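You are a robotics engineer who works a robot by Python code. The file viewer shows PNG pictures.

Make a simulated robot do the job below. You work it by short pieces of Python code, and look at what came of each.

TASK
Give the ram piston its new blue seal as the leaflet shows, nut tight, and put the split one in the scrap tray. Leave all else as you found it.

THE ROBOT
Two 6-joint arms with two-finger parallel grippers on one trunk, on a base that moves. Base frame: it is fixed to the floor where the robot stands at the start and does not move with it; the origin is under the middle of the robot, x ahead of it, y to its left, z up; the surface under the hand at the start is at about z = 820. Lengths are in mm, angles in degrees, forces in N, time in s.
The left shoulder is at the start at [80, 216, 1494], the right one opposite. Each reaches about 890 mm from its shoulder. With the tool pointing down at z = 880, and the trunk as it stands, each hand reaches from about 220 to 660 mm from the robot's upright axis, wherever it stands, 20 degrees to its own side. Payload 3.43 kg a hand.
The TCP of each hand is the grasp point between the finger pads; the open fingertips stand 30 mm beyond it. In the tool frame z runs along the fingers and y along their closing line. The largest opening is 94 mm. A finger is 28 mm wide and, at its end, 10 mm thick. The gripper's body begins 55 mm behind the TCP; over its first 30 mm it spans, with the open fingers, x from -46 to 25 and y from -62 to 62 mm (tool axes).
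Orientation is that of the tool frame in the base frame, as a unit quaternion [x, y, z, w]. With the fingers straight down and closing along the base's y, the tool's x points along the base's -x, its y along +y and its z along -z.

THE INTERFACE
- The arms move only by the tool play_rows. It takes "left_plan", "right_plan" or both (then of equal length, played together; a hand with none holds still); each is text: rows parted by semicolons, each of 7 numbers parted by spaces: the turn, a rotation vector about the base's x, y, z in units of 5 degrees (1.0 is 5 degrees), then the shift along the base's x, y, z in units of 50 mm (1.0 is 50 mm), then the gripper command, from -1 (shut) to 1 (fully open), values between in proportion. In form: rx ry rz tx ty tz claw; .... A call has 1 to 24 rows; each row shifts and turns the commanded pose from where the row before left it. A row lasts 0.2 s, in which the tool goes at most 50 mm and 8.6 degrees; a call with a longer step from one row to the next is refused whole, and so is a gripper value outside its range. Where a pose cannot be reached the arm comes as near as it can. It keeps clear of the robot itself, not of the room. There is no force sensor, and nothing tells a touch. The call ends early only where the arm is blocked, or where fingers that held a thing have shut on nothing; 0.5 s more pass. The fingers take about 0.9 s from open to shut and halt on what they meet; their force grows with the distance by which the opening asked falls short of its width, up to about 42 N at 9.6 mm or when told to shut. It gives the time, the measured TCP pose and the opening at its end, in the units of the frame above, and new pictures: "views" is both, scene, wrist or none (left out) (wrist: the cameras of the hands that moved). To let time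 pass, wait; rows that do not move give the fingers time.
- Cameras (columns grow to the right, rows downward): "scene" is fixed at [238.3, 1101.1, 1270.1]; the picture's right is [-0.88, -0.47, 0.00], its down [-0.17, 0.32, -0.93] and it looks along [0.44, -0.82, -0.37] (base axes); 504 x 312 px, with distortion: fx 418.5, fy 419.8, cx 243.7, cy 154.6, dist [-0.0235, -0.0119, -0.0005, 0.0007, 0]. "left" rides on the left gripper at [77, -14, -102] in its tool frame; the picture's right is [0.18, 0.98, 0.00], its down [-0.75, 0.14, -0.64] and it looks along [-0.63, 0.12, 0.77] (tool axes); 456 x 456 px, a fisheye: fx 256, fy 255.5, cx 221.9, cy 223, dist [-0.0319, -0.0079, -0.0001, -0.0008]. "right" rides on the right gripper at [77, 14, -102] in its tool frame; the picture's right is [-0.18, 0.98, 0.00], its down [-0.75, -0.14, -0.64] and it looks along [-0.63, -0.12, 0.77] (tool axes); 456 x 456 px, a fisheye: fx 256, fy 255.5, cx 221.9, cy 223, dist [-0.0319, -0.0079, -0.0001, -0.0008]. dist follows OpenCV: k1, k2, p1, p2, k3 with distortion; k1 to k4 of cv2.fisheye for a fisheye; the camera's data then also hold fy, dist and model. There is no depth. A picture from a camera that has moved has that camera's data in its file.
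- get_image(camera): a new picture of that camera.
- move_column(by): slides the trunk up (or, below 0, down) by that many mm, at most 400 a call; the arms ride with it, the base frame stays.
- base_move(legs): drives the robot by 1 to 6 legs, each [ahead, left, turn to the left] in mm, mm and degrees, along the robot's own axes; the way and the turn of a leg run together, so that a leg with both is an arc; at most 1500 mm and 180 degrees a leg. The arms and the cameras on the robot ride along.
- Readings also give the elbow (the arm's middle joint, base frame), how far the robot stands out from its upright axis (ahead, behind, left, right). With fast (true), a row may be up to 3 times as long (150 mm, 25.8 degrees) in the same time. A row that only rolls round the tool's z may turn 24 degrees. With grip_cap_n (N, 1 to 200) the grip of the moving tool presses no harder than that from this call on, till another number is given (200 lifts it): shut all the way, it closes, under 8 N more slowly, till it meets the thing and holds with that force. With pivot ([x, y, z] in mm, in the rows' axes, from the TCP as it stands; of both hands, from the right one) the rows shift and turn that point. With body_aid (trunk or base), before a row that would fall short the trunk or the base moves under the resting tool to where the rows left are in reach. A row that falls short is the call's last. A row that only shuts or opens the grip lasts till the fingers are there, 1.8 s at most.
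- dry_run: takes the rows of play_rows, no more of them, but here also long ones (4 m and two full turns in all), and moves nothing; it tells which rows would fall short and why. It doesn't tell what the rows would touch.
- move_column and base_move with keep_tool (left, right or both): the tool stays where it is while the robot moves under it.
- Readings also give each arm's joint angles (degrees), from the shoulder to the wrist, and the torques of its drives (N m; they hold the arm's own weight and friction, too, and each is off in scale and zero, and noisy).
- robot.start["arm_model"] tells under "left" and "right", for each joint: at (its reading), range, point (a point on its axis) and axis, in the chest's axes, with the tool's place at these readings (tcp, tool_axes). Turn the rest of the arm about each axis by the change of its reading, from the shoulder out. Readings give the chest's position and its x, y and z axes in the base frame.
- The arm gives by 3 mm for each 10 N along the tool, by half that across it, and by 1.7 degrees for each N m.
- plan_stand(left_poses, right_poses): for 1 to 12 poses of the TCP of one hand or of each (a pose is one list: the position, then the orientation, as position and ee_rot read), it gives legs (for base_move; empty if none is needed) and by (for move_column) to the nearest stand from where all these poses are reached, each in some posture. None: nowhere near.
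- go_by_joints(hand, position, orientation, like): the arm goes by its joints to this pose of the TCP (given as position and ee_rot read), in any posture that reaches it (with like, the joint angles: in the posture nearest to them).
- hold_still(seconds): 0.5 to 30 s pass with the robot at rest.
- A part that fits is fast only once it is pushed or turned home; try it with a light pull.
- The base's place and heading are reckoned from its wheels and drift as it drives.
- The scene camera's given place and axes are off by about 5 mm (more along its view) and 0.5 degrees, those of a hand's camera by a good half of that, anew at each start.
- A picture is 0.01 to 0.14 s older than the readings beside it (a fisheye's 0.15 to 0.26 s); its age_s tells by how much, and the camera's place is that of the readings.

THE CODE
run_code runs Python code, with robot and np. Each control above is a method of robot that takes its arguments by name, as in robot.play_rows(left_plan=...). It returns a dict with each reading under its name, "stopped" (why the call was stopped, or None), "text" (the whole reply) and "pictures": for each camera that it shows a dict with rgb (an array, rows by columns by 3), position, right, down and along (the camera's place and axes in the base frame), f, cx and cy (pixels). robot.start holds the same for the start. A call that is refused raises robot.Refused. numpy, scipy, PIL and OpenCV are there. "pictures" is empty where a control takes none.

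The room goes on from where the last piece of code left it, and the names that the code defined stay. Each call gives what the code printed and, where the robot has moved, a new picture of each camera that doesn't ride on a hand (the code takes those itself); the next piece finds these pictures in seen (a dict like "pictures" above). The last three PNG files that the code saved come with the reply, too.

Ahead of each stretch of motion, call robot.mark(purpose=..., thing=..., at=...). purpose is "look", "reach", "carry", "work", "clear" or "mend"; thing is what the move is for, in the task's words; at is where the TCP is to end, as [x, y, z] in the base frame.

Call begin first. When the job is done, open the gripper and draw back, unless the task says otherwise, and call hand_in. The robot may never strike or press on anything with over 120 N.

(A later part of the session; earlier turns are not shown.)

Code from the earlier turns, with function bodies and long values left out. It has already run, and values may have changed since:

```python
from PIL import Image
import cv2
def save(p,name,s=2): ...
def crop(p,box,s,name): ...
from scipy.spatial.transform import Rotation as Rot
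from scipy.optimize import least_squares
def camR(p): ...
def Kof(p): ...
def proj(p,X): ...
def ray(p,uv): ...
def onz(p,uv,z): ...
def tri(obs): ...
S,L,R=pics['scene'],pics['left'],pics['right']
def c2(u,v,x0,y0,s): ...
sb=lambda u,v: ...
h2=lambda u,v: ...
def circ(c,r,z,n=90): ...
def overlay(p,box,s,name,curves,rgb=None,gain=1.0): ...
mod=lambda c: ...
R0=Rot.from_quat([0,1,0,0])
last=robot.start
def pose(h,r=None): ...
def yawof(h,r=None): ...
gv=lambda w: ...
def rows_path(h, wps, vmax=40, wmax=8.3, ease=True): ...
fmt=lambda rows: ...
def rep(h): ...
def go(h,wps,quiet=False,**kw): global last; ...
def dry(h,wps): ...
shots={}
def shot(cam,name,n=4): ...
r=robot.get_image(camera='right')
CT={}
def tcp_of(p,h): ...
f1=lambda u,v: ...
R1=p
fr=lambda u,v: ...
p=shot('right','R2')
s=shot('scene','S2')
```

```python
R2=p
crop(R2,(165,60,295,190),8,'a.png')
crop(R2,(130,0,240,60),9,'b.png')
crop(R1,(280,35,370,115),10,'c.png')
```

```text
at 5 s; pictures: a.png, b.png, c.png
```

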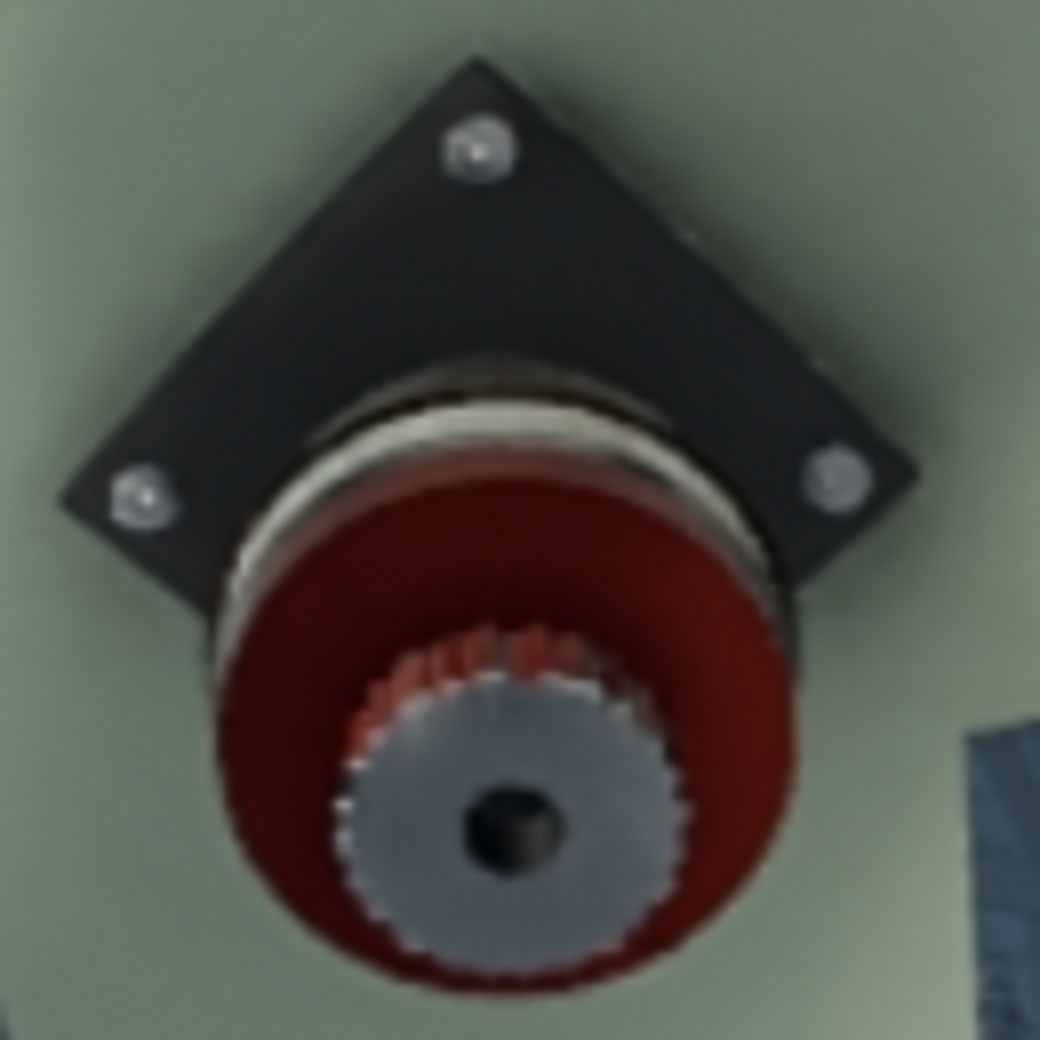

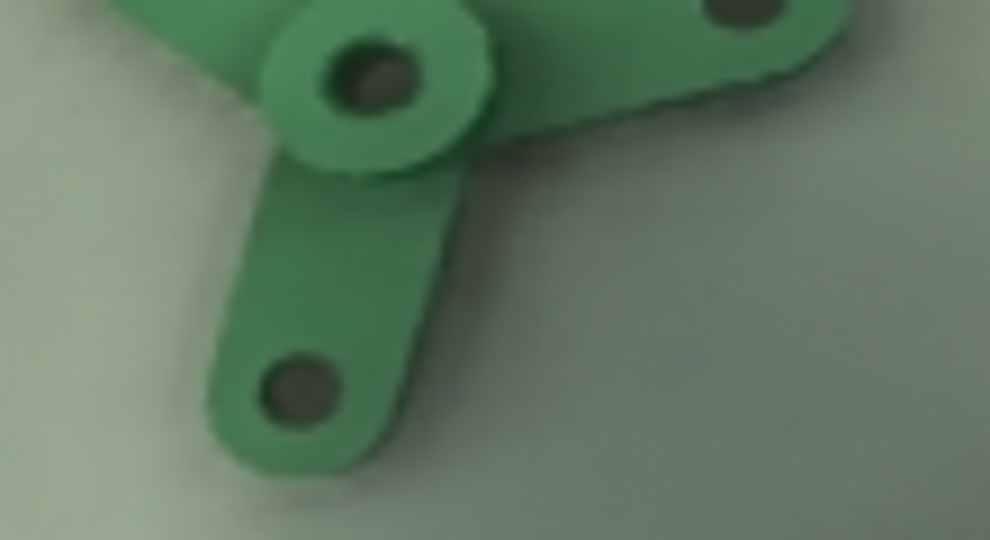

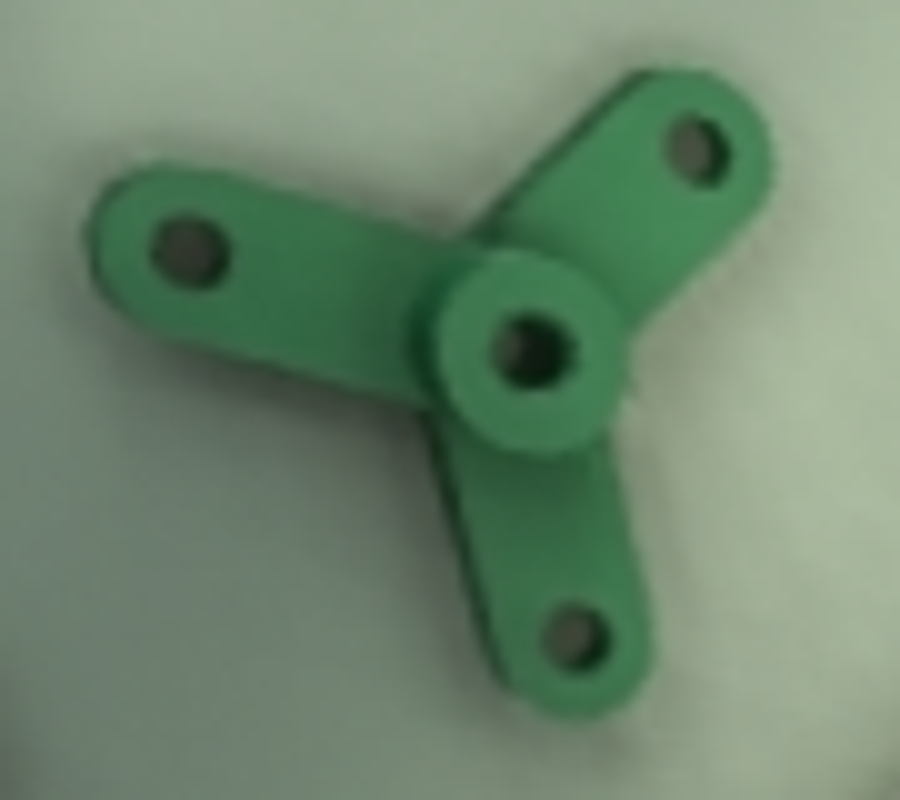

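```python
crop(R2,(295,60,445,240),7,'a.png')
crop(R1,(160,170,310,280),7,'b.png')
crop(R,(140,160,400,280),5,'c.png')
```

```text
at 5 s; pictures: a.png, b.png, c.png
```

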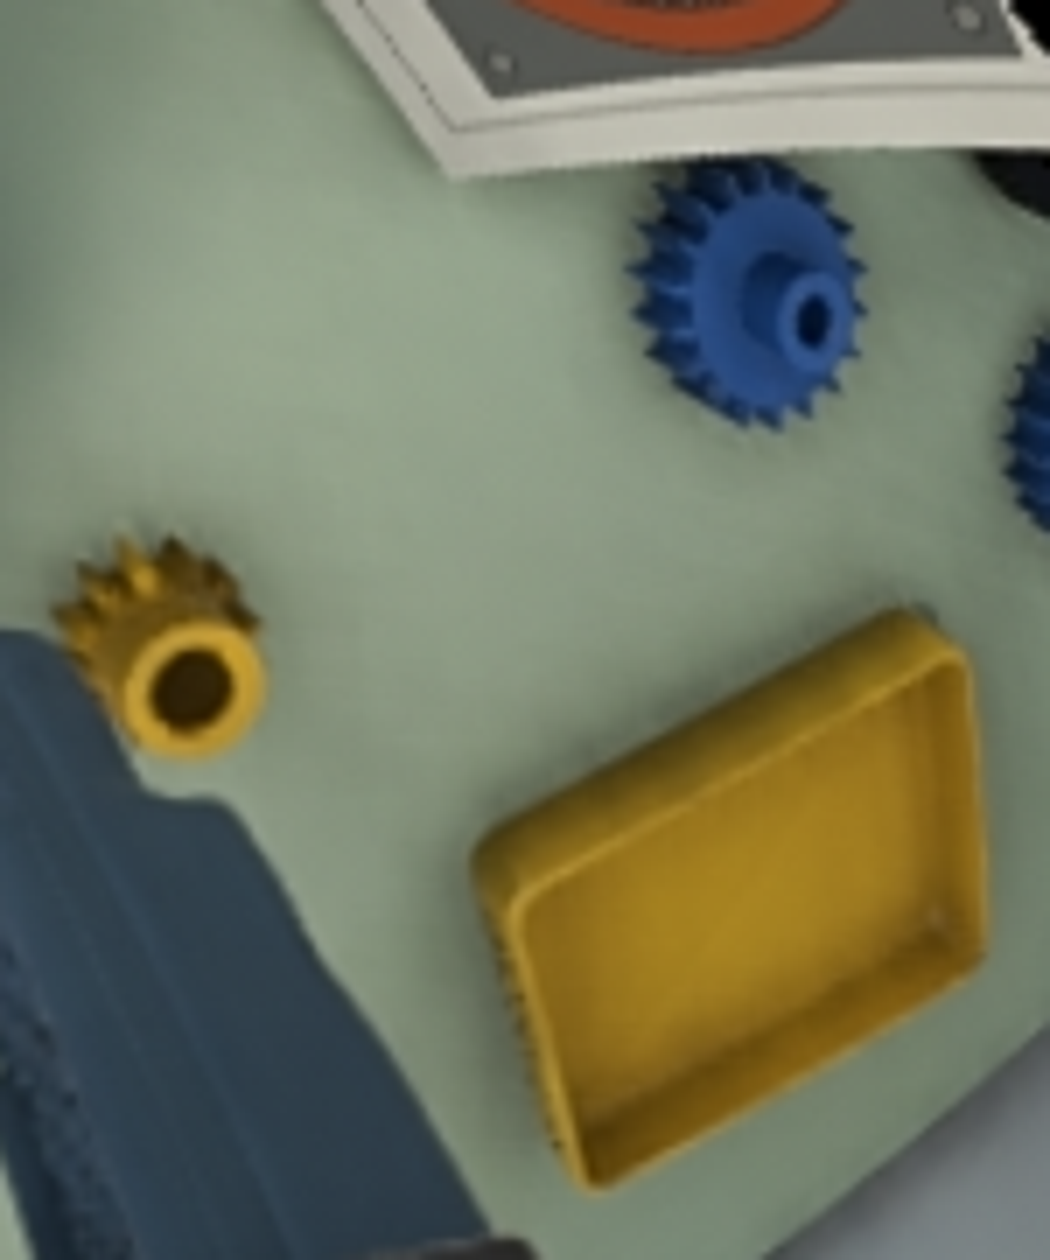

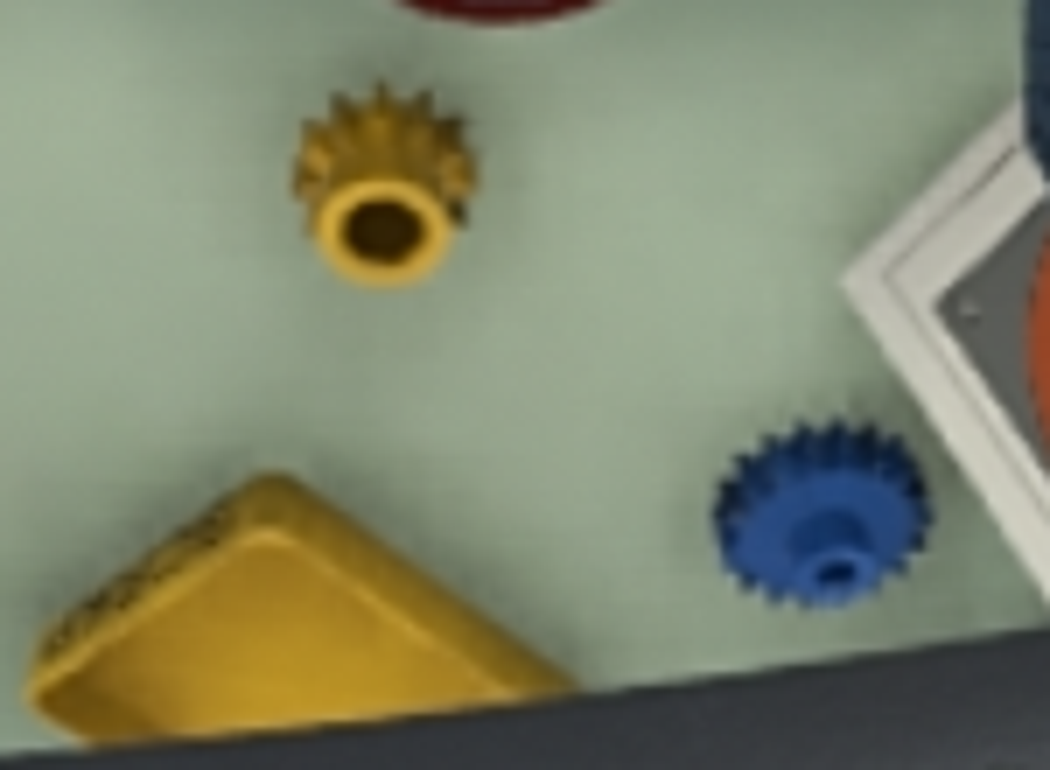

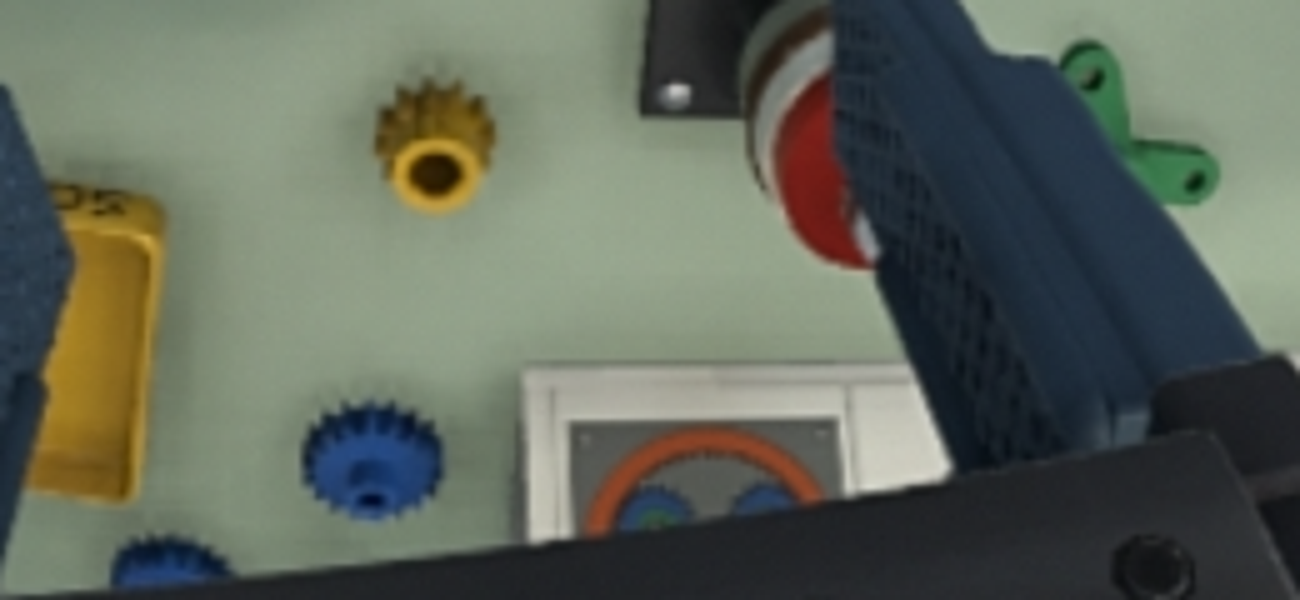

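```python
a2=lambda u,v:c2(u,v,165,60,8); g2=lambda u,v:c2(u,v,130,0,9); g1=lambda u,v:c2(u,v,280,35,10)
y2=lambda u,v:c2(u,v,295,60,7); y1=lambda u,v:c2(u,v,160,170,7); y0=lambda u,v:c2(u,v,140,160,5)
OBS={
'boltA':{'R0':fr(647,203),'R1':f1(463,178),'R2':a2(142,497)},
'boltB':{'R0':fr(195,175),'R1':f1(182,578)},
'boltC':{'R1':f1(884,462),'R2':a2(480,148)},
'boltD':{'R0':fr(150,590),'R2':a2(837,479)},
'cornA':{'R1':f1(447,80),'R2':a2(55,500)},
'cornC':{'R1':f1(972,447),'R2':a2(477,53)},
'nut':{'R1':f1(565,843),'R2':a2(514,830)},
'ghub':{'R1':g1(534,351),'R2':g2(372,76)},
'g1':{'R0':y0(1092,77),'R1':g1(190,252),'R2':g2(300,390)},
'g2':{'R0':y0(1196,181),'R1':g1(698,151)},
'ygear':{'R0':y0(435,174),'R1':y1(383,231),'R2':y2(192,688)},
'bgear':{'R0':y0(371,501),'R1':y1(833,574),'R2':y2(814,320)},
'lcorn':{'R0':y0(570,421),'R1':y1(932,306),'R2':y2(493,99)},
'lbolt':{'R0':y0(586,439),'R1':y1(969,308),'R2':y2(501,64)},
}
def corr(p,x):
    q=dict(p); M=camR(p); q['position']=p['position']+x[:3]@M
    M2=Rot.from_rotvec(np.radians(x[3:6])).as_matrix()@M
    q['right'],q['down'],q['along']=M2; return q
def ba(OBS,verbose=True,sp=0.3,sr=0.07,spx=0.25):
    names=list(OBS); sh=sorted({s for o in OBS.values() for s in o}); cams=sorted({s[0] for s in sh})
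    X0=np.array([tri([(shots[s],uv) for s,uv in OBS[n].items()])[0] for n in names])
    nc=6*len(cams); ns=6*len(sh)
    def un(x):
        C={c:x[6*i:6*i+6] for i,c in enumerate(cams)}; D={s:x[nc+6*i:nc+6*i+6] for i,s in enumerate(sh)}
        return C,D,x[nc+ns:].reshape(-1,3)
    def f(x):
        C,D,X=un(x); P={s:corr(shots[s],C[s[0]]+D[s]) for s in sh}; r=[]
        for n,Xi in zip(names,X):
            for s,uv in OBS[n].items(): r+=list((proj(P[s],Xi)[0]-uv)/spx)
        for c in cams: r+=list(C[c]/(np.array([2,2,2,.25,.25,.25]) if c!='S' else np.array([5,5,10,.5,.5,.5])))
        for s in sh: r+=list(D[s]/np.array([sp]*3+[sr]*3)*(100 if s[0]=='S' else 1))
        return np.array(r)
    o=least_squares(f,np.r_[np.zeros(nc+ns),X0.ravel()])
    C,D,X=un(o.x); sd=np.sqrt(np.diag(np.linalg.inv(o.jac.T@o.jac))); Cs,_,Xs=un(sd)
    if verbose:
        print('cost',2*o.cost,len(o.fun)-len(o.x))
        for c in cams: print(c,C[c],Cs[c])
        for n,a,b in zip(names,X,Xs): print(n,a,b)
    return C,D,dict(zip(names,X))
C,D,X=ba(OBS)
```

```text
cost 540.046003967628 26
R [-1.63 -3.78 -3.16  1.06  0.08  0.18] [0.67 1.54 1.68 0.12 0.15 0.18]
boltA [530.87 -17.34 823.37] [0.5  0.66 2.81]
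boltB [518.75 -81.07 826.79] [0.47 0.45 2.79]
boltC [594.47 -31.   821.39] [0.57 0.62 3.02]
boltD [581.01 -92.55 828.03] [0.48 0.43 2.79]
cornA [523.81  -6.8  819.62] [0.57 0.74 2.98]
cornC [605.07 -24.43 817.21] [0.64 0.67 3.06]
nut [556.3  -55.92 924.59] [0.38 0.42 2.47]
ghub [638.9   54.8  818.33] [0.99 1.21 3.11]
g1 [599.08  43.37 815.88] [0.76 1.07 2.97]
g2 [641.27  90.14 823.81] [1.36 1.53 3.37]
ygear [ 582.6  -160.59  847.33] [0.53 0.6  2.67]
bgear [ 704.46 -203.47  853.31] [1.27 1.07 2.71]
lcorn [ 686.65 -135.96  847.16] [1.09 0.76 2.75]
lbolt [ 690.93 -131.22  851.53] [1.12 0.76 2.73]
at 5 s; pictures: none, as the robot has not moved
```

```python
q=shot('right','R2b'); print(q['position'],R2['position'],q['age_s'],tcp_of(q,'right'))
ga=lambda p,b:cv2.cvtColor(p['rgb'],cv2.COLOR_RGB2GRAY)[b[1]:b[3],b[0]:b[2]].astype(np.float32)
print(cv2.phaseCorrelate(ga(q,(165,60,285,190)),ga(R2,(165,60,285,190))))
for n in OBS: print(n,{s:proj(corr(shots[s],C['R']+D[s]),X[n])[0]-uv for s,uv in OBS[n].items()})
print(D)
C_,D_,X_=ba(OBS,sp=3,sr=.5); print(D_)
```

```text
[ 623.2  -13.9 1084.1] [ 623.2  -13.9 1084.1] 0.214 (array([555.08, -52.27, 982.33]), array([-140.13,   -0.04,    0.1 ]))
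((-0.013702770433141609, 0.521581112383771), 0.9969503087173274)
boltA {'R0': array([ 0.09, -0.24]), 'R1': array([ 0.86, -0.77]), 'R2': array([0.79, 0.84])}
boltB {'R0': array([ 0.17, -0.31]), 'R1': array([0.15, 0.27])}
boltC {'R1': array([-0.01,  0.01]), 'R2': array([-0.01, -0.01])}
boltD {'R0': array([ 0.02, -0.02]), 'R2': array([0.02, 0.  ])}
cornA {'R1': array([ 0.55, -0.78]), 'R2': array([0.69, 0.63])}
cornC {'R1': array([ 0.02, -0.02]), 'R2': array([0.01, 0.02])}
nut {'R1': array([-0.09,  0.15]), 'R2': array([-0.11, -0.11])}
ghub {'R1': array([-0.22,  0.17]), 'R2': array([-0.15, -0.18])}
g1 {'R0': array([-1.46, -0.13]), 'R1': array([ 1.07, -0.05]), 'R2': array([-0.63,  0.63])}
g2 {'R0': array([-0.32,  0.41]), 'R1': array([-0.09, -0.34])}
ygear {'R0': array([ 0.65, -0.5 ]), 'R1': array([-0.21, -0.18]), 'R2': array([0.84, 0.09])}
bgear {'R0': array([ 0.65, -0.41]), 'R1': array([-0.88,  0.13]), 'R2': array([ 0.67, -0.41])}
lcorn {'R0': array([-0.22,  0.54]), 'R1': array([-0.77,  0.67]), 'R2': array([-0.66, -0.64])}
lbolt {'R0': array([-0.03,  0.3 ]), 'R1': array([-0.97,  0.96]), 'R2': array([-0.61, -0.8 ])}
{'R0': array([-0.01, -0.54,  0.47, -0.12,  0.13,  0.03]), 'R1': array([-0.  ,  0.54, -0.49,  0.08,  0.3 , -0.61]), 'R2': array([-0.03, -0.08, -0.06,  0.12, -0.43,  0.59])}
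cost 41.69345654782805 26
R [-0.94  0.21  0.18  0.16 -0.05 -0.06] [1.54 1.94 1.96 0.22 0.22 0.23]
boltA [532.48 -19.4  829.6 ] [2.45 2.67 6.63]
boltB [520.42 -81.26 829.63] [2.43 2.44 6.6 ]
boltC [594.37 -32.06 829.22] [2.87 2.6  6.74]
boltD [581.69 -93.78 829.9 ] [2.74 2.5  6.69]
cornA [525.93  -9.14 827.41] [2.47 2.77 6.82]
cornC [604.55 -25.52 825.78] [3.   2.67 6.81]
nut [557.2  -56.94 929.85] [2.25 2.2  4.83]
ghub [635.07  50.   834.79] [3.46 3.62 6.6 ]
g1 [598.22  39.42 826.01] [2.98 3.44 6.81]
g2 [643.56  85.96 827.89] [3.99 4.41 7.48]
ygear [ 583.74 -162.28  846.22] [2.78 3.09 6.42]
bgear [ 708.76 -208.96  846.45] [4.81 4.05 6.66]
lcorn [ 689.   -138.88  843.26] [4.35 3.01 6.61]
lbolt [ 693.33 -134.14  847.62] [4.42 2.96 6.51]
{'R0': array([-0.21, -1.01,  0.21,  0.13,  0.59, -0.97]), 'R1': array([-0.05,  2.04,  0.88,  0.09,  0.59, -0.92]), 'R2': array([-1.86, -0.56, -0.68,  0.44, -1.38,  1.65])}
at 5 s; pictures: none, as the robot has not moved
```

```python
print(np.abs(q['rgb'].astype(int)-R2['rgb']).mean())
last=robot.hold_still(seconds=0.5); rep('right')
q=shot('right','R2b'); print(q['position'],R2['position'],q['age_s'],tcp_of(q,'right'))
print(np.abs(q['rgb'].astype(int)-R2['rgb']).mean())
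save(q,'a.png',2)
```

```text
0.7382303529291064
right t 5.1 stop None pos [555.7 -54.4 983.7] cmd [555. -53. 982.] ypr [-140.12   -0.11   -0.04] cyaw -140.0 gap 69.8 
  j [-18.9, 24.3, 0.0, 74.1, -0.1, -98.4, 158.9] tq [0.13, 19.2, -0.29, 8.87, 0.09, 0.16, 0.02]
[ 624.   -14.7 1084.6] [ 623.2  -13.9 1084.1] 0.189 (array([555.87, -53.1 , 982.85]), array([-139.98,   -0.04,    0.  ]))
9.984290037960399
at 5 s; pictures: scene, a.png
```

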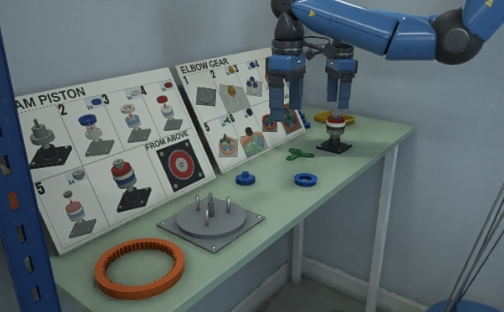

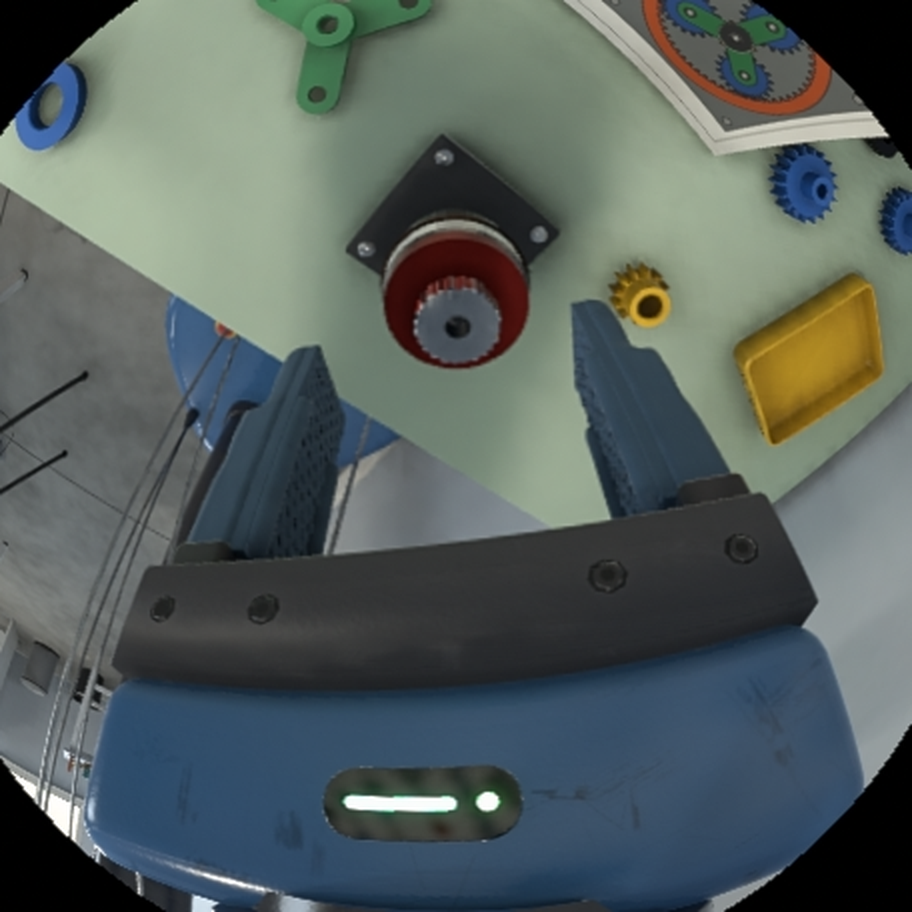

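```python
R2b=q
def track(p,q,uv,guess,w=7):
    a=cv2.cvtColor(p['rgb'],cv2.COLOR_RGB2GRAY); b=cv2.cvtColor(q['rgb'],cv2.COLOR_RGB2GRAY)
    n,st,e=cv2.calcOpticalFlowPyrLK(a,b,np.float32([[uv]]),np.float32([[guess]]),winSize=(2*w+1,2*w+1),maxLevel=0,flags=cv2.OPTFLOW_USE_INITIAL_FLOW,criteria=(3,50,0.001))
    return tuple(n[0,0].astype(float))
gs={'boltA':(366,249),'boltC':(444,157),'boltD':(539,234),'cornA':(345,252),'cornC':(443,133),'nut':(457,327),'ghub':(328,24),'g1':(317,94),'ygear':(649,306),'bgear':(821,189),'lcorn':(727,129),'lbolt':(727,119)}
for n,g in gs.items():
    uv=OBS[n].pop('R2'); t=track(R2,R2b,uv,h2(*g),9 if n in('nut','ygear','ghub') else 6); print(n,np.array(t)-h2(*g)); OBS[n]['R2b']=t
C,D,X=ba(OBS,sp=.5,sr=.1); print(D)
```

```text
boltA [-0.35 -0.38]
boltC [-0.24  0.07]
boltD [-0.21  0.07]
cornA [-0.15 -1.39]
cornC [-0.5   0.32]
nut [0.51 0.17]
ghub [-0.47  0.01]
g1 [-0.12 -0.03]
ygear [ 0.3  -0.18]
bgear [0.32 0.47]
lcorn [-1.41  1.02]
lbolt [-0.33  0.94]
cost 15.86137976369607 26
R [-3.04  1.18  1.01  0.11 -0.21 -0.25] [0.75 1.62 1.73 0.14 0.16 0.2 ]
boltA [531.27 -18.41 829.64] [0.63 0.88 3.22]
boltB [520.46 -80.5  829.16] [0.6  0.59 3.2 ]
boltC [593.04 -29.68 830.3 ] [0.74 0.83 3.4 ]
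boltD [582.   -91.82 829.19] [0.65 0.57 3.23]
cornA [524.63  -8.5  825.84] [0.7  0.97 3.4 ]
cornC [603.14 -23.19 826.49] [0.82 0.89 3.44]
nut [556.29 -55.31 930.97] [0.51 0.58 2.68]
ghub [631.83  52.69 836.28] [1.16 1.55 3.43]
g1 [595.63  41.51 826.53] [0.9  1.39 3.38]
g2 [640.19  88.91 828.15] [1.59 1.99 3.89]
ygear [ 585.57 -160.65  845.11] [0.71 0.77 3.09]
bgear [ 712.24 -205.44  844.69] [1.7  1.31 3.17]
lcorn [ 690.6  -135.07  841.89] [1.46 0.89 3.19]
lbolt [ 694.98 -130.42  846.28] [1.49 0.89 3.17]
{'R0': array([-0.02, -0.09,  0.03, -0.02,  0.03, -0.05]), 'R1': array([ 0.02,  0.31, -0.06,  0.02, -0.07,  0.04]), 'R2b': array([-0.19, -0.15,  0.09,  0.02,  0.01, -0.03])}
at 5 s; pictures: none, as the robot has not moved
```

```python
AX=np.array([556.5,-55.2])
CR=C['R'].copy()
P2=corr(R2b,CR+D['R2b']); P1=corr(R1,CR+D['R1']); P0=corr(R,CR+D['R0'])
from scipy.ndimage import map_coordinates, gaussian_filter
def edgepts(p,c,r,z,chan,angs,half=2.5,sign=-1):
    img=gaussian_filter(chan(p['rgb'].astype(float)),0.5); out=[]
    for a in np.radians(angs):
        rr=np.linspace(r-half,r+half,61); P=np.c_[c[0]+rr*np.cos(a),c[1]+rr*np.sin(a),np.full(61,z)]
        uv=proj(p,P); v=map_coordinates(img,[uv[:,1],uv[:,0]],order=3); g=np.gradient(v)*sign
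        i=np.argmax(g)
        if 2<i<58: out.append(uv[i])
    return np.array(out)
def fitc(p,uv,z):
    P=onz(p,uv,z)[:,:2]
    o=least_squares(lambda x:np.linalg.norm(P-x[:2],axis=1)-x[2],np.r_[P.mean(0),15],loss='soft_l1',f_scale=.2)
    return o.x,np.std(o.fun)
red=lambda a:a[...,0]-a[...,1]
lum=lambda a:a.mean(2)
for p_,a0 in ((P2,220),(P1,305)):
    uv=edgepts(p_,AX,25,917,lambda a:a[...,1],np.arange(a0-85,a0+65,4),sign=1,half=3)
    for z in (914,916,918): print(z,fitc(p_,uv,z))
mod=lambda c:[circ(c,14.5,931),circ(c,14.5,917),circ(c,26,917),circ(c,28,906),circ(c,28,896),circ(c,27,884),circ(c,27,872)]
overlay(P2,(180,95,280,195),10,'a.png',mod(AX),gain=1.5)
overlay(P0,(275,140,335,220),12,'b.png',mod(AX),gain=1.2)
def fing(p,h,gap,xw=14,zt=30):
    t,e=tcp_of(p,h); Rt=camR(p).T@CT[h][1]; out=[]
    for sg in (1,-1):
        cs=np.array([[xw,sg*gap/2,zt],[-xw,sg*gap/2,zt],[-xw,sg*(gap/2+10),zt],[xw,sg*(gap/2+10),zt],[xw,sg*gap/2,zt],[xw,sg*gap/2,0]])
        pts=np.vstack([np.linspace(cs[i],cs[i+1],15) for i in range(5)]); out.append(t+pts@Rt.T)
    return out
overlay(corr(R2b,CR),(110,130,350,260),6,'c.png',fing(R2b,'right',69.8),gain=1.6)
```

```text
914 (array([556.2 , -55.24,  26.49]), np.float64(0.1337049504943628))
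916 (array([556.96, -54.74,  26.18]), np.float64(0.1321345103940205))
918 (array([557.73, -54.24,  25.87]), np.float64(0.13056413235172065))
914 (array([556.56, -55.59,  26.19]), np.float64(0.1444812560348568))
916 (array([556.12, -54.86,  25.92]), np.float64(0.1429782800368794))
918 (array([555.68, -54.14,  25.65]), np.float64(0.14147560763427408))
at 5 s; pictures: a.png, b.png, c.png
```

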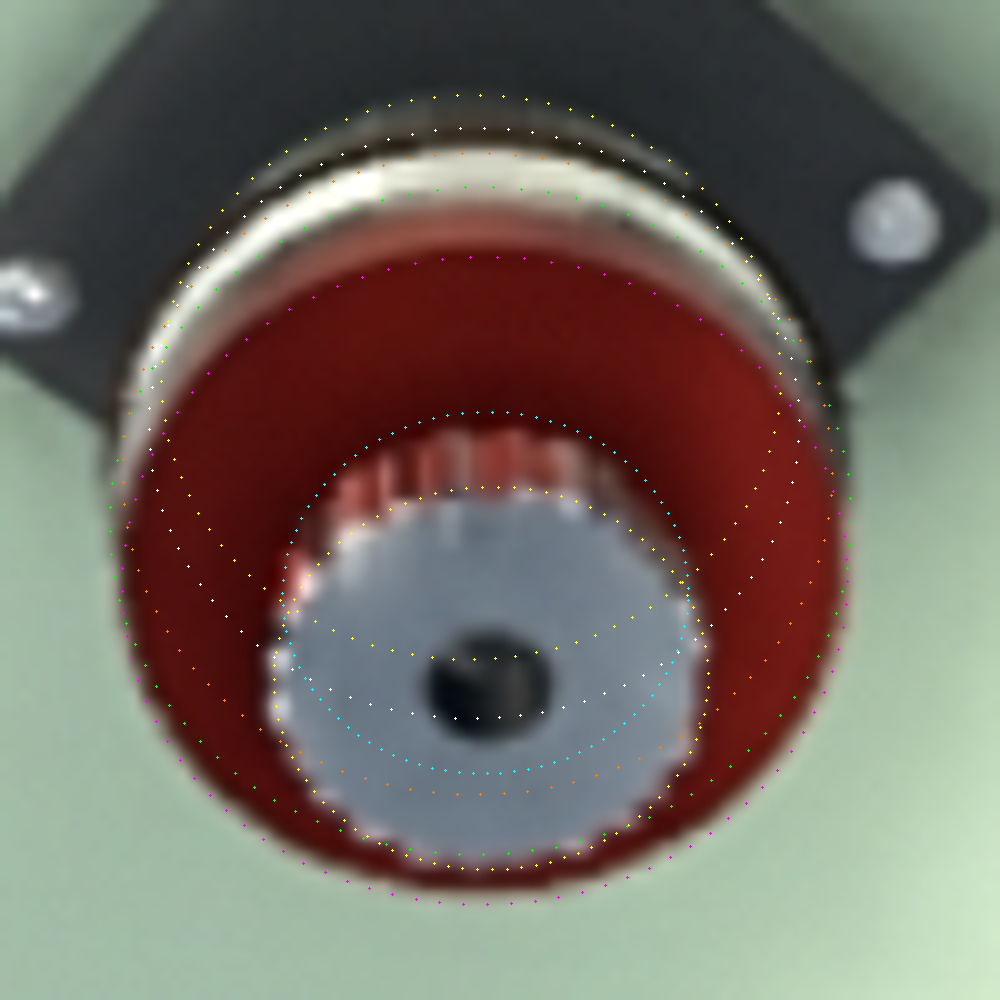

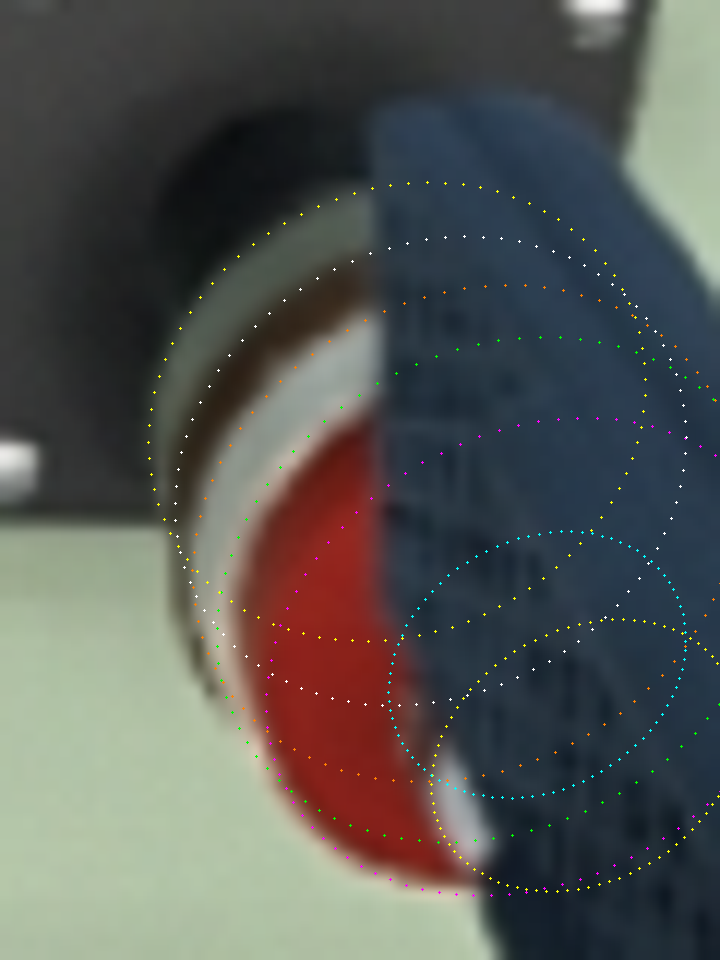

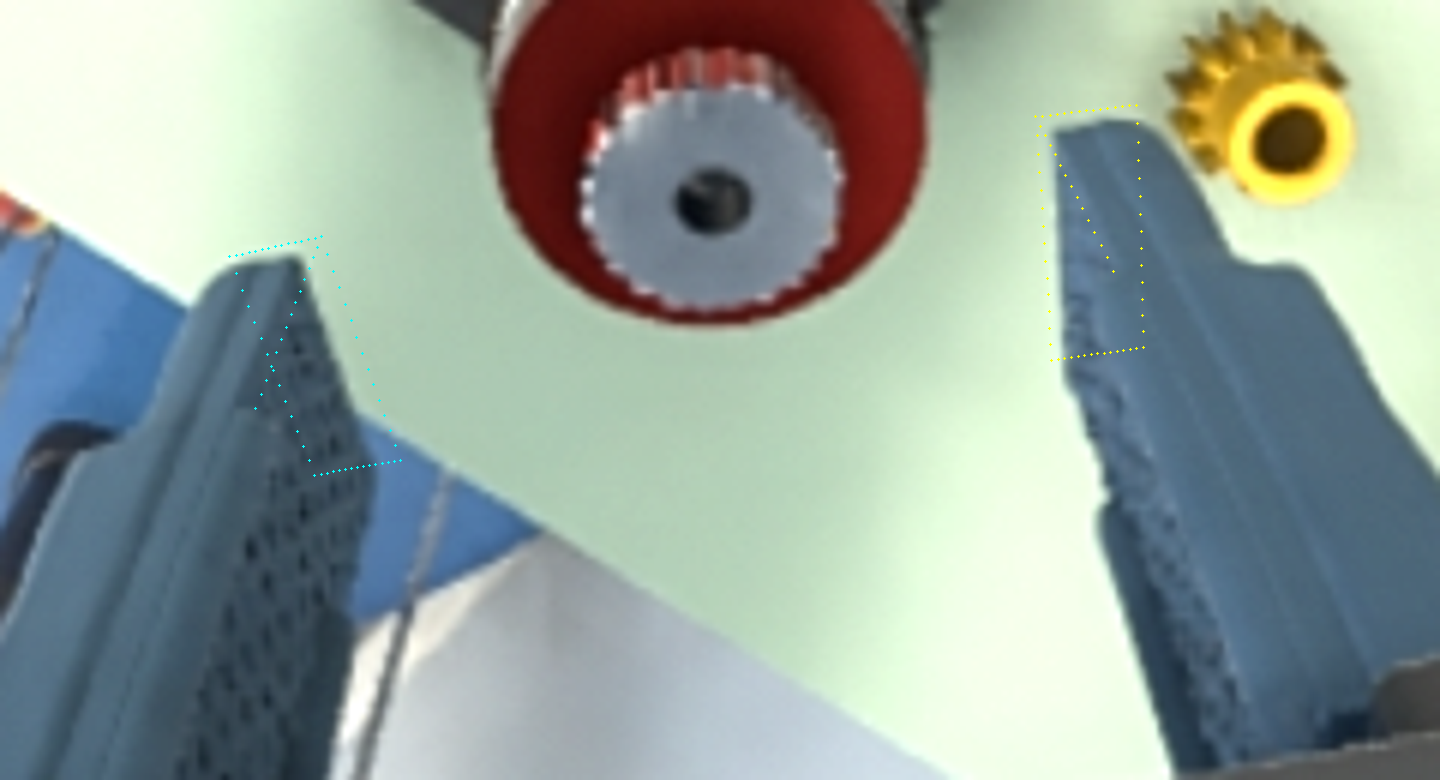

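```python
def panel(items,name,gain=1.5):
    ims_=[]
    for p_,box,s in items:
        im=Image.fromarray(np.clip(p_['rgb']*gain,0,255).astype(np.uint8)).crop(box); ims_.append(np.array(im.resize((im.width*s,im.height*s),Image.BICUBIC)))
    Image.fromarray(np.hstack(ims_)).save(name)
panel([(R1,(120,165,160,225),10),(R2b,(140,165,180,225),10),(R2b,(275,140,315,200),10),(R1,(295,140,335,200),10)],'a.png')
s=shot('scene','S2',8)
crop(s,(315,90,365,160),18,'b.png')
```

```text
at 5 s; pictures: a.png, b.png
```

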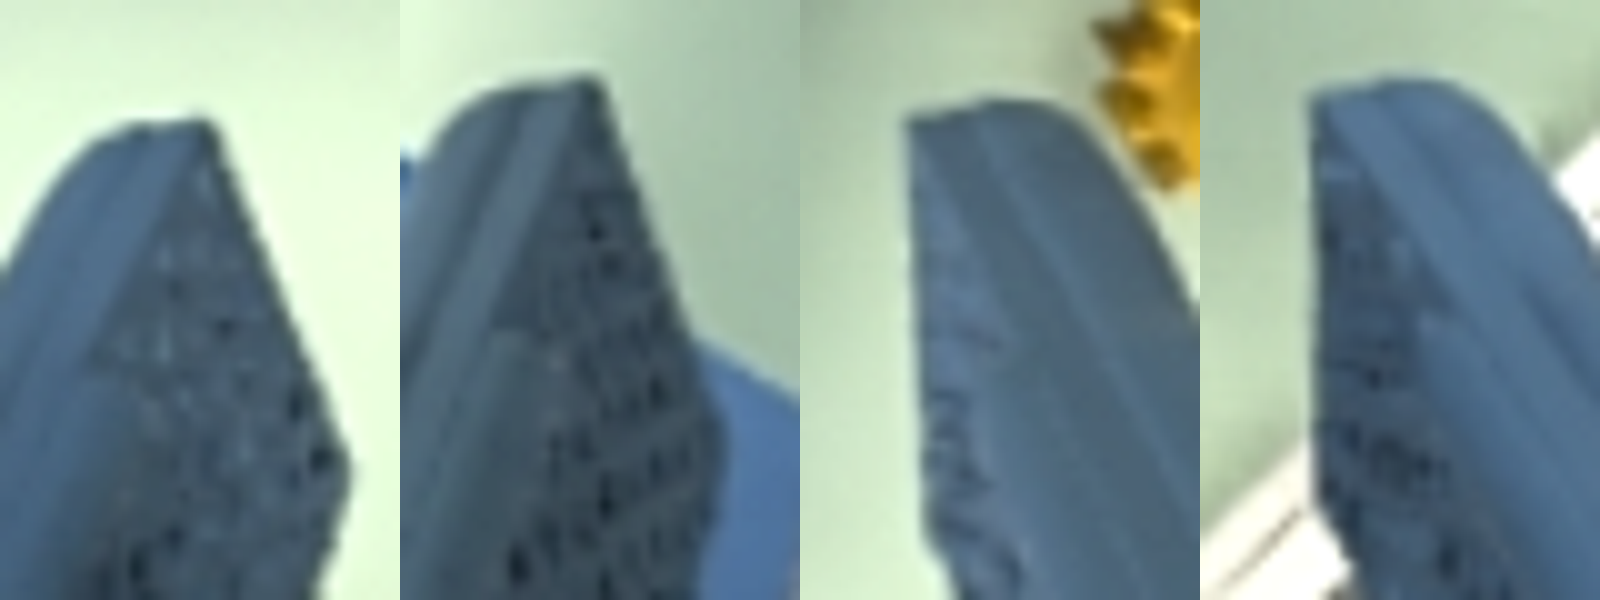

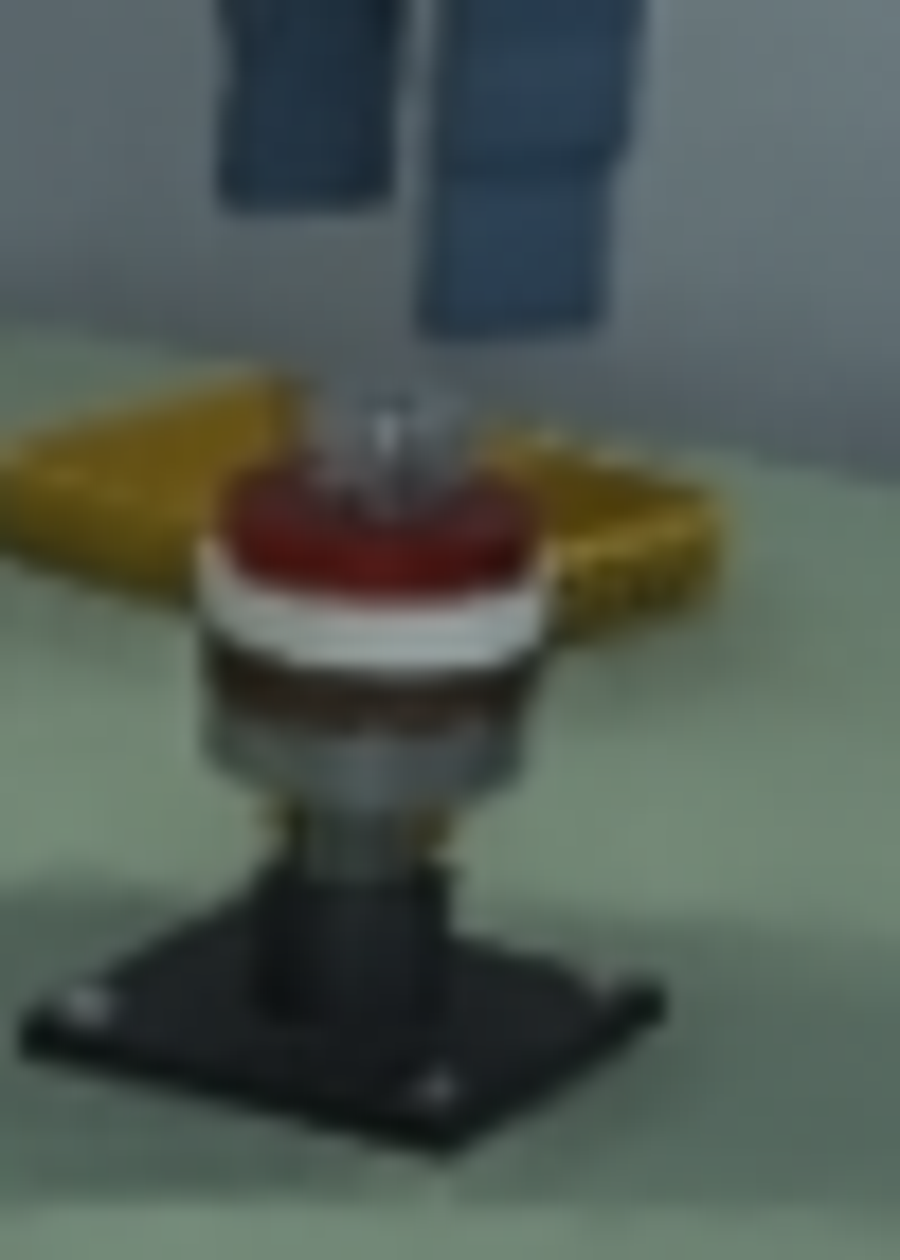

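```python
def toolcam(h,Cx):
    M=CT[h][1]; p=dict(R); p['position']=np.array([76.8,14.4 if h=='right' else -14.4,-101.8]); p['right'],p['down'],p['along']=M
    return corr(p,Cx)
TC=toolcam('right',CR)
def sh(p,dy): q=dict(p); q['position']=p['position']-np.array([0,dy,0]); return q
print(tri([(sh(TC,-47.05),c2(212,117,120,165,10)),(sh(TC,-34.9),c2(200,73,140,165,10))]))
print(tri([(sh(TC,47.05),c2(108,95,295,140,10)),(sh(TC,34.9),c2(104,120,275,140,10))]))
print(onz(TC,[c2(212,117,120,165,10),c2(200,73,140,165,10),c2(108,95,295,140,10),c2(104,120,275,140,10),c2(353,465,120,165,10),c2(326,425,140,165,10),c2(112,500,295,140,10),c2(124,535,275,140,10)],30))
s2=lambda u,v:c2(u,v,315,90,18)
S2=shots['S2']
pts=[(X['boltA'],s2(436,1086)),(X['boltC'],s2(88,1000)),(X['boltB'],s2(603,980)),(X['ghub'],sb(212,603)),(X['g1'],sb(372,654)),(X['g2'],sb(118,688)),(X['cornC'],s2(20,1020))]
o=least_squares(lambda x:np.r_[np.concatenate([(proj(corr(S2,x),P)[0]-uv)/.3 for P,uv in pts]),x/np.array([5,5,10,.5,.5,.5])],np.zeros(6)); CS=o.x; print(CS,o.fun)
mod=lambda c:[circ(c,14.5,931),circ(c,14.5,917),circ(c,26,917),circ(c,28,906),circ(c,28,896),circ(c,27,884),circ(c,27,872)]
overlay(corr(S2,CS),(315,90,365,160),18,'b.png',mod(AX)+fing(R2b,'right',73,xw=12),gain=1.3)
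```

```text
(array([14.61, -1.17, 25.7 ]), [array([-0.03, -0.12]), array([0.03, 0.12])])
(array([13.15,  1.17, 28.05]), [array([0.01, 0.08]), array([-0.01, -0.08])])
[[ 12.46 -50.24  30.  ]
 [ 12.63 -37.66  30.  ]
 [ 12.26  48.77  30.  ]
 [ 12.16  36.45  30.  ]
 [-14.89 -50.38  30.  ]
 [-14.08 -37.79  30.  ]
 [-16.18  48.71  30.  ]
 [-16.89  36.2   30.  ]]
[-1.81  0.2   0.6   0.33  0.31 -0.37] [ 0.03  0.17  0.22 -0.1   0.5  -0.13 -0.14  0.76 -0.37  0.04  0.36 -1.37
 -0.67  0.68 -0.36  0.04  0.06  0.65  0.62 -0.74]
at 5 s; pictures: b.png
```

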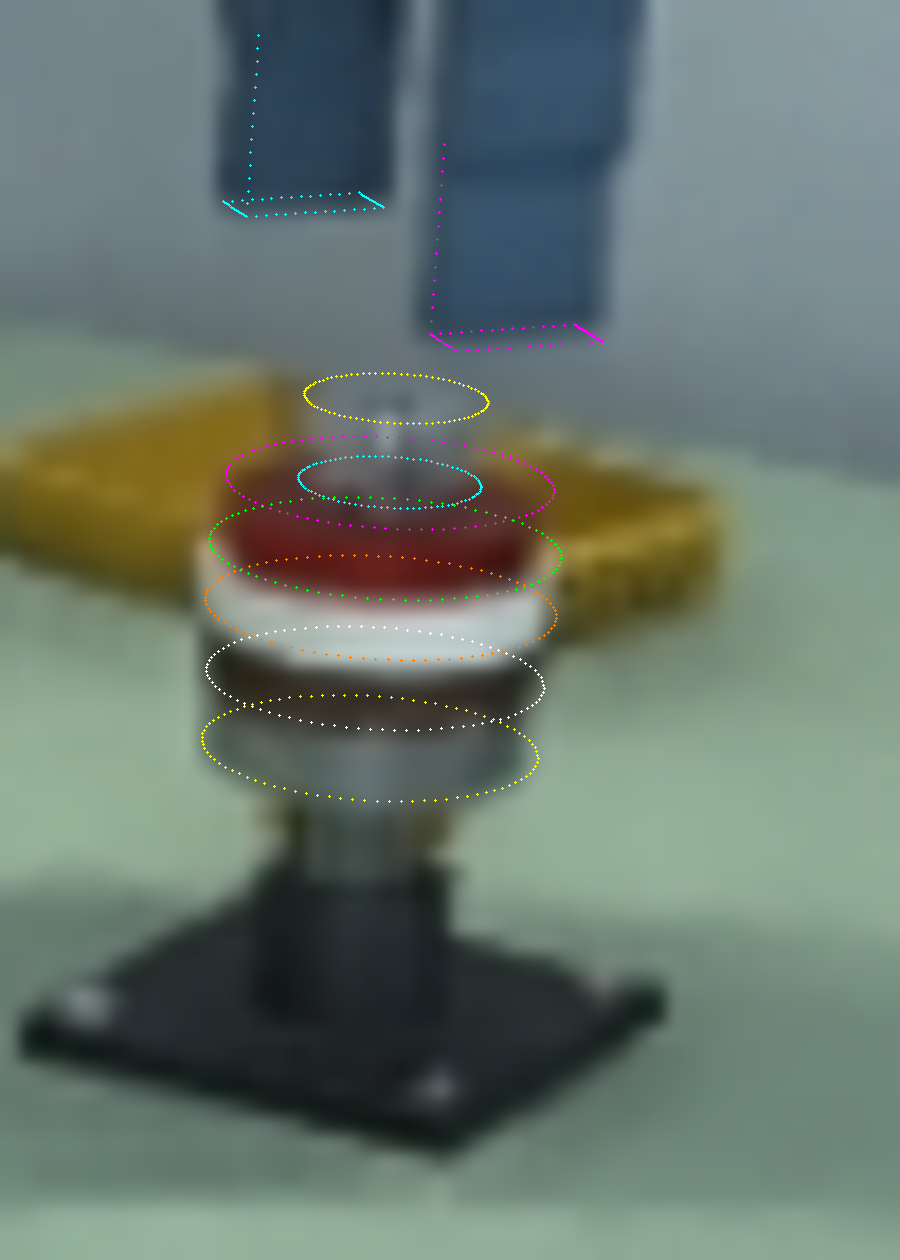

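```python
N=None
W=(N,N,N,N,N)
robot.mark(purpose='reach',thing='nut of the ram piston',at=[556.2,-55.4,947])
go('right',[(556.2,-55.4,965,N,46,20),(N,N,947,N,46,10),W,W])
p=shot('right','R3'); print(tcp_of(p,'right')); s=shot('scene','S3',6)
def tcirc(r,z,c=(0,0)): return circ(c,r,z)
def tover(p,h,box,s,name,curves,gain=1.5):
    T=toolcam(h,CR if h=='right' else CL); overlay(T,box,s,name,curves,rgb=p['rgb'],gain=gain)
tover(p,'right',(160,130,300,260),8,'a.png',[tcirc(14.5,17),tcirc(4.3,17),tcirc(26,32)])
crop(np.clip(s['rgb']*1.4,0,255).astype(np.uint8),(315,90,365,160),14,'b.png')
```

```text
right t 6.4 stop None pos [556.5 -58.3 947.9] cmd [556.2 -55.4 947. ] ypr [-140.12   -0.11   -0.04] cyaw -140.0 gap 46.1 
  j [-18.6, 24.3, 0.0, 67.7, -0.1, -92.1, 158.6] tq [0.05, 20.06, -0.27, 8.4, 0.13, 0.17, 0.05]
(array([555.67, -54.42, 947.19]), array([-140.04,   -0.06,   -0.03]))
at 6 s; pictures: scene, a.png, b.png
```

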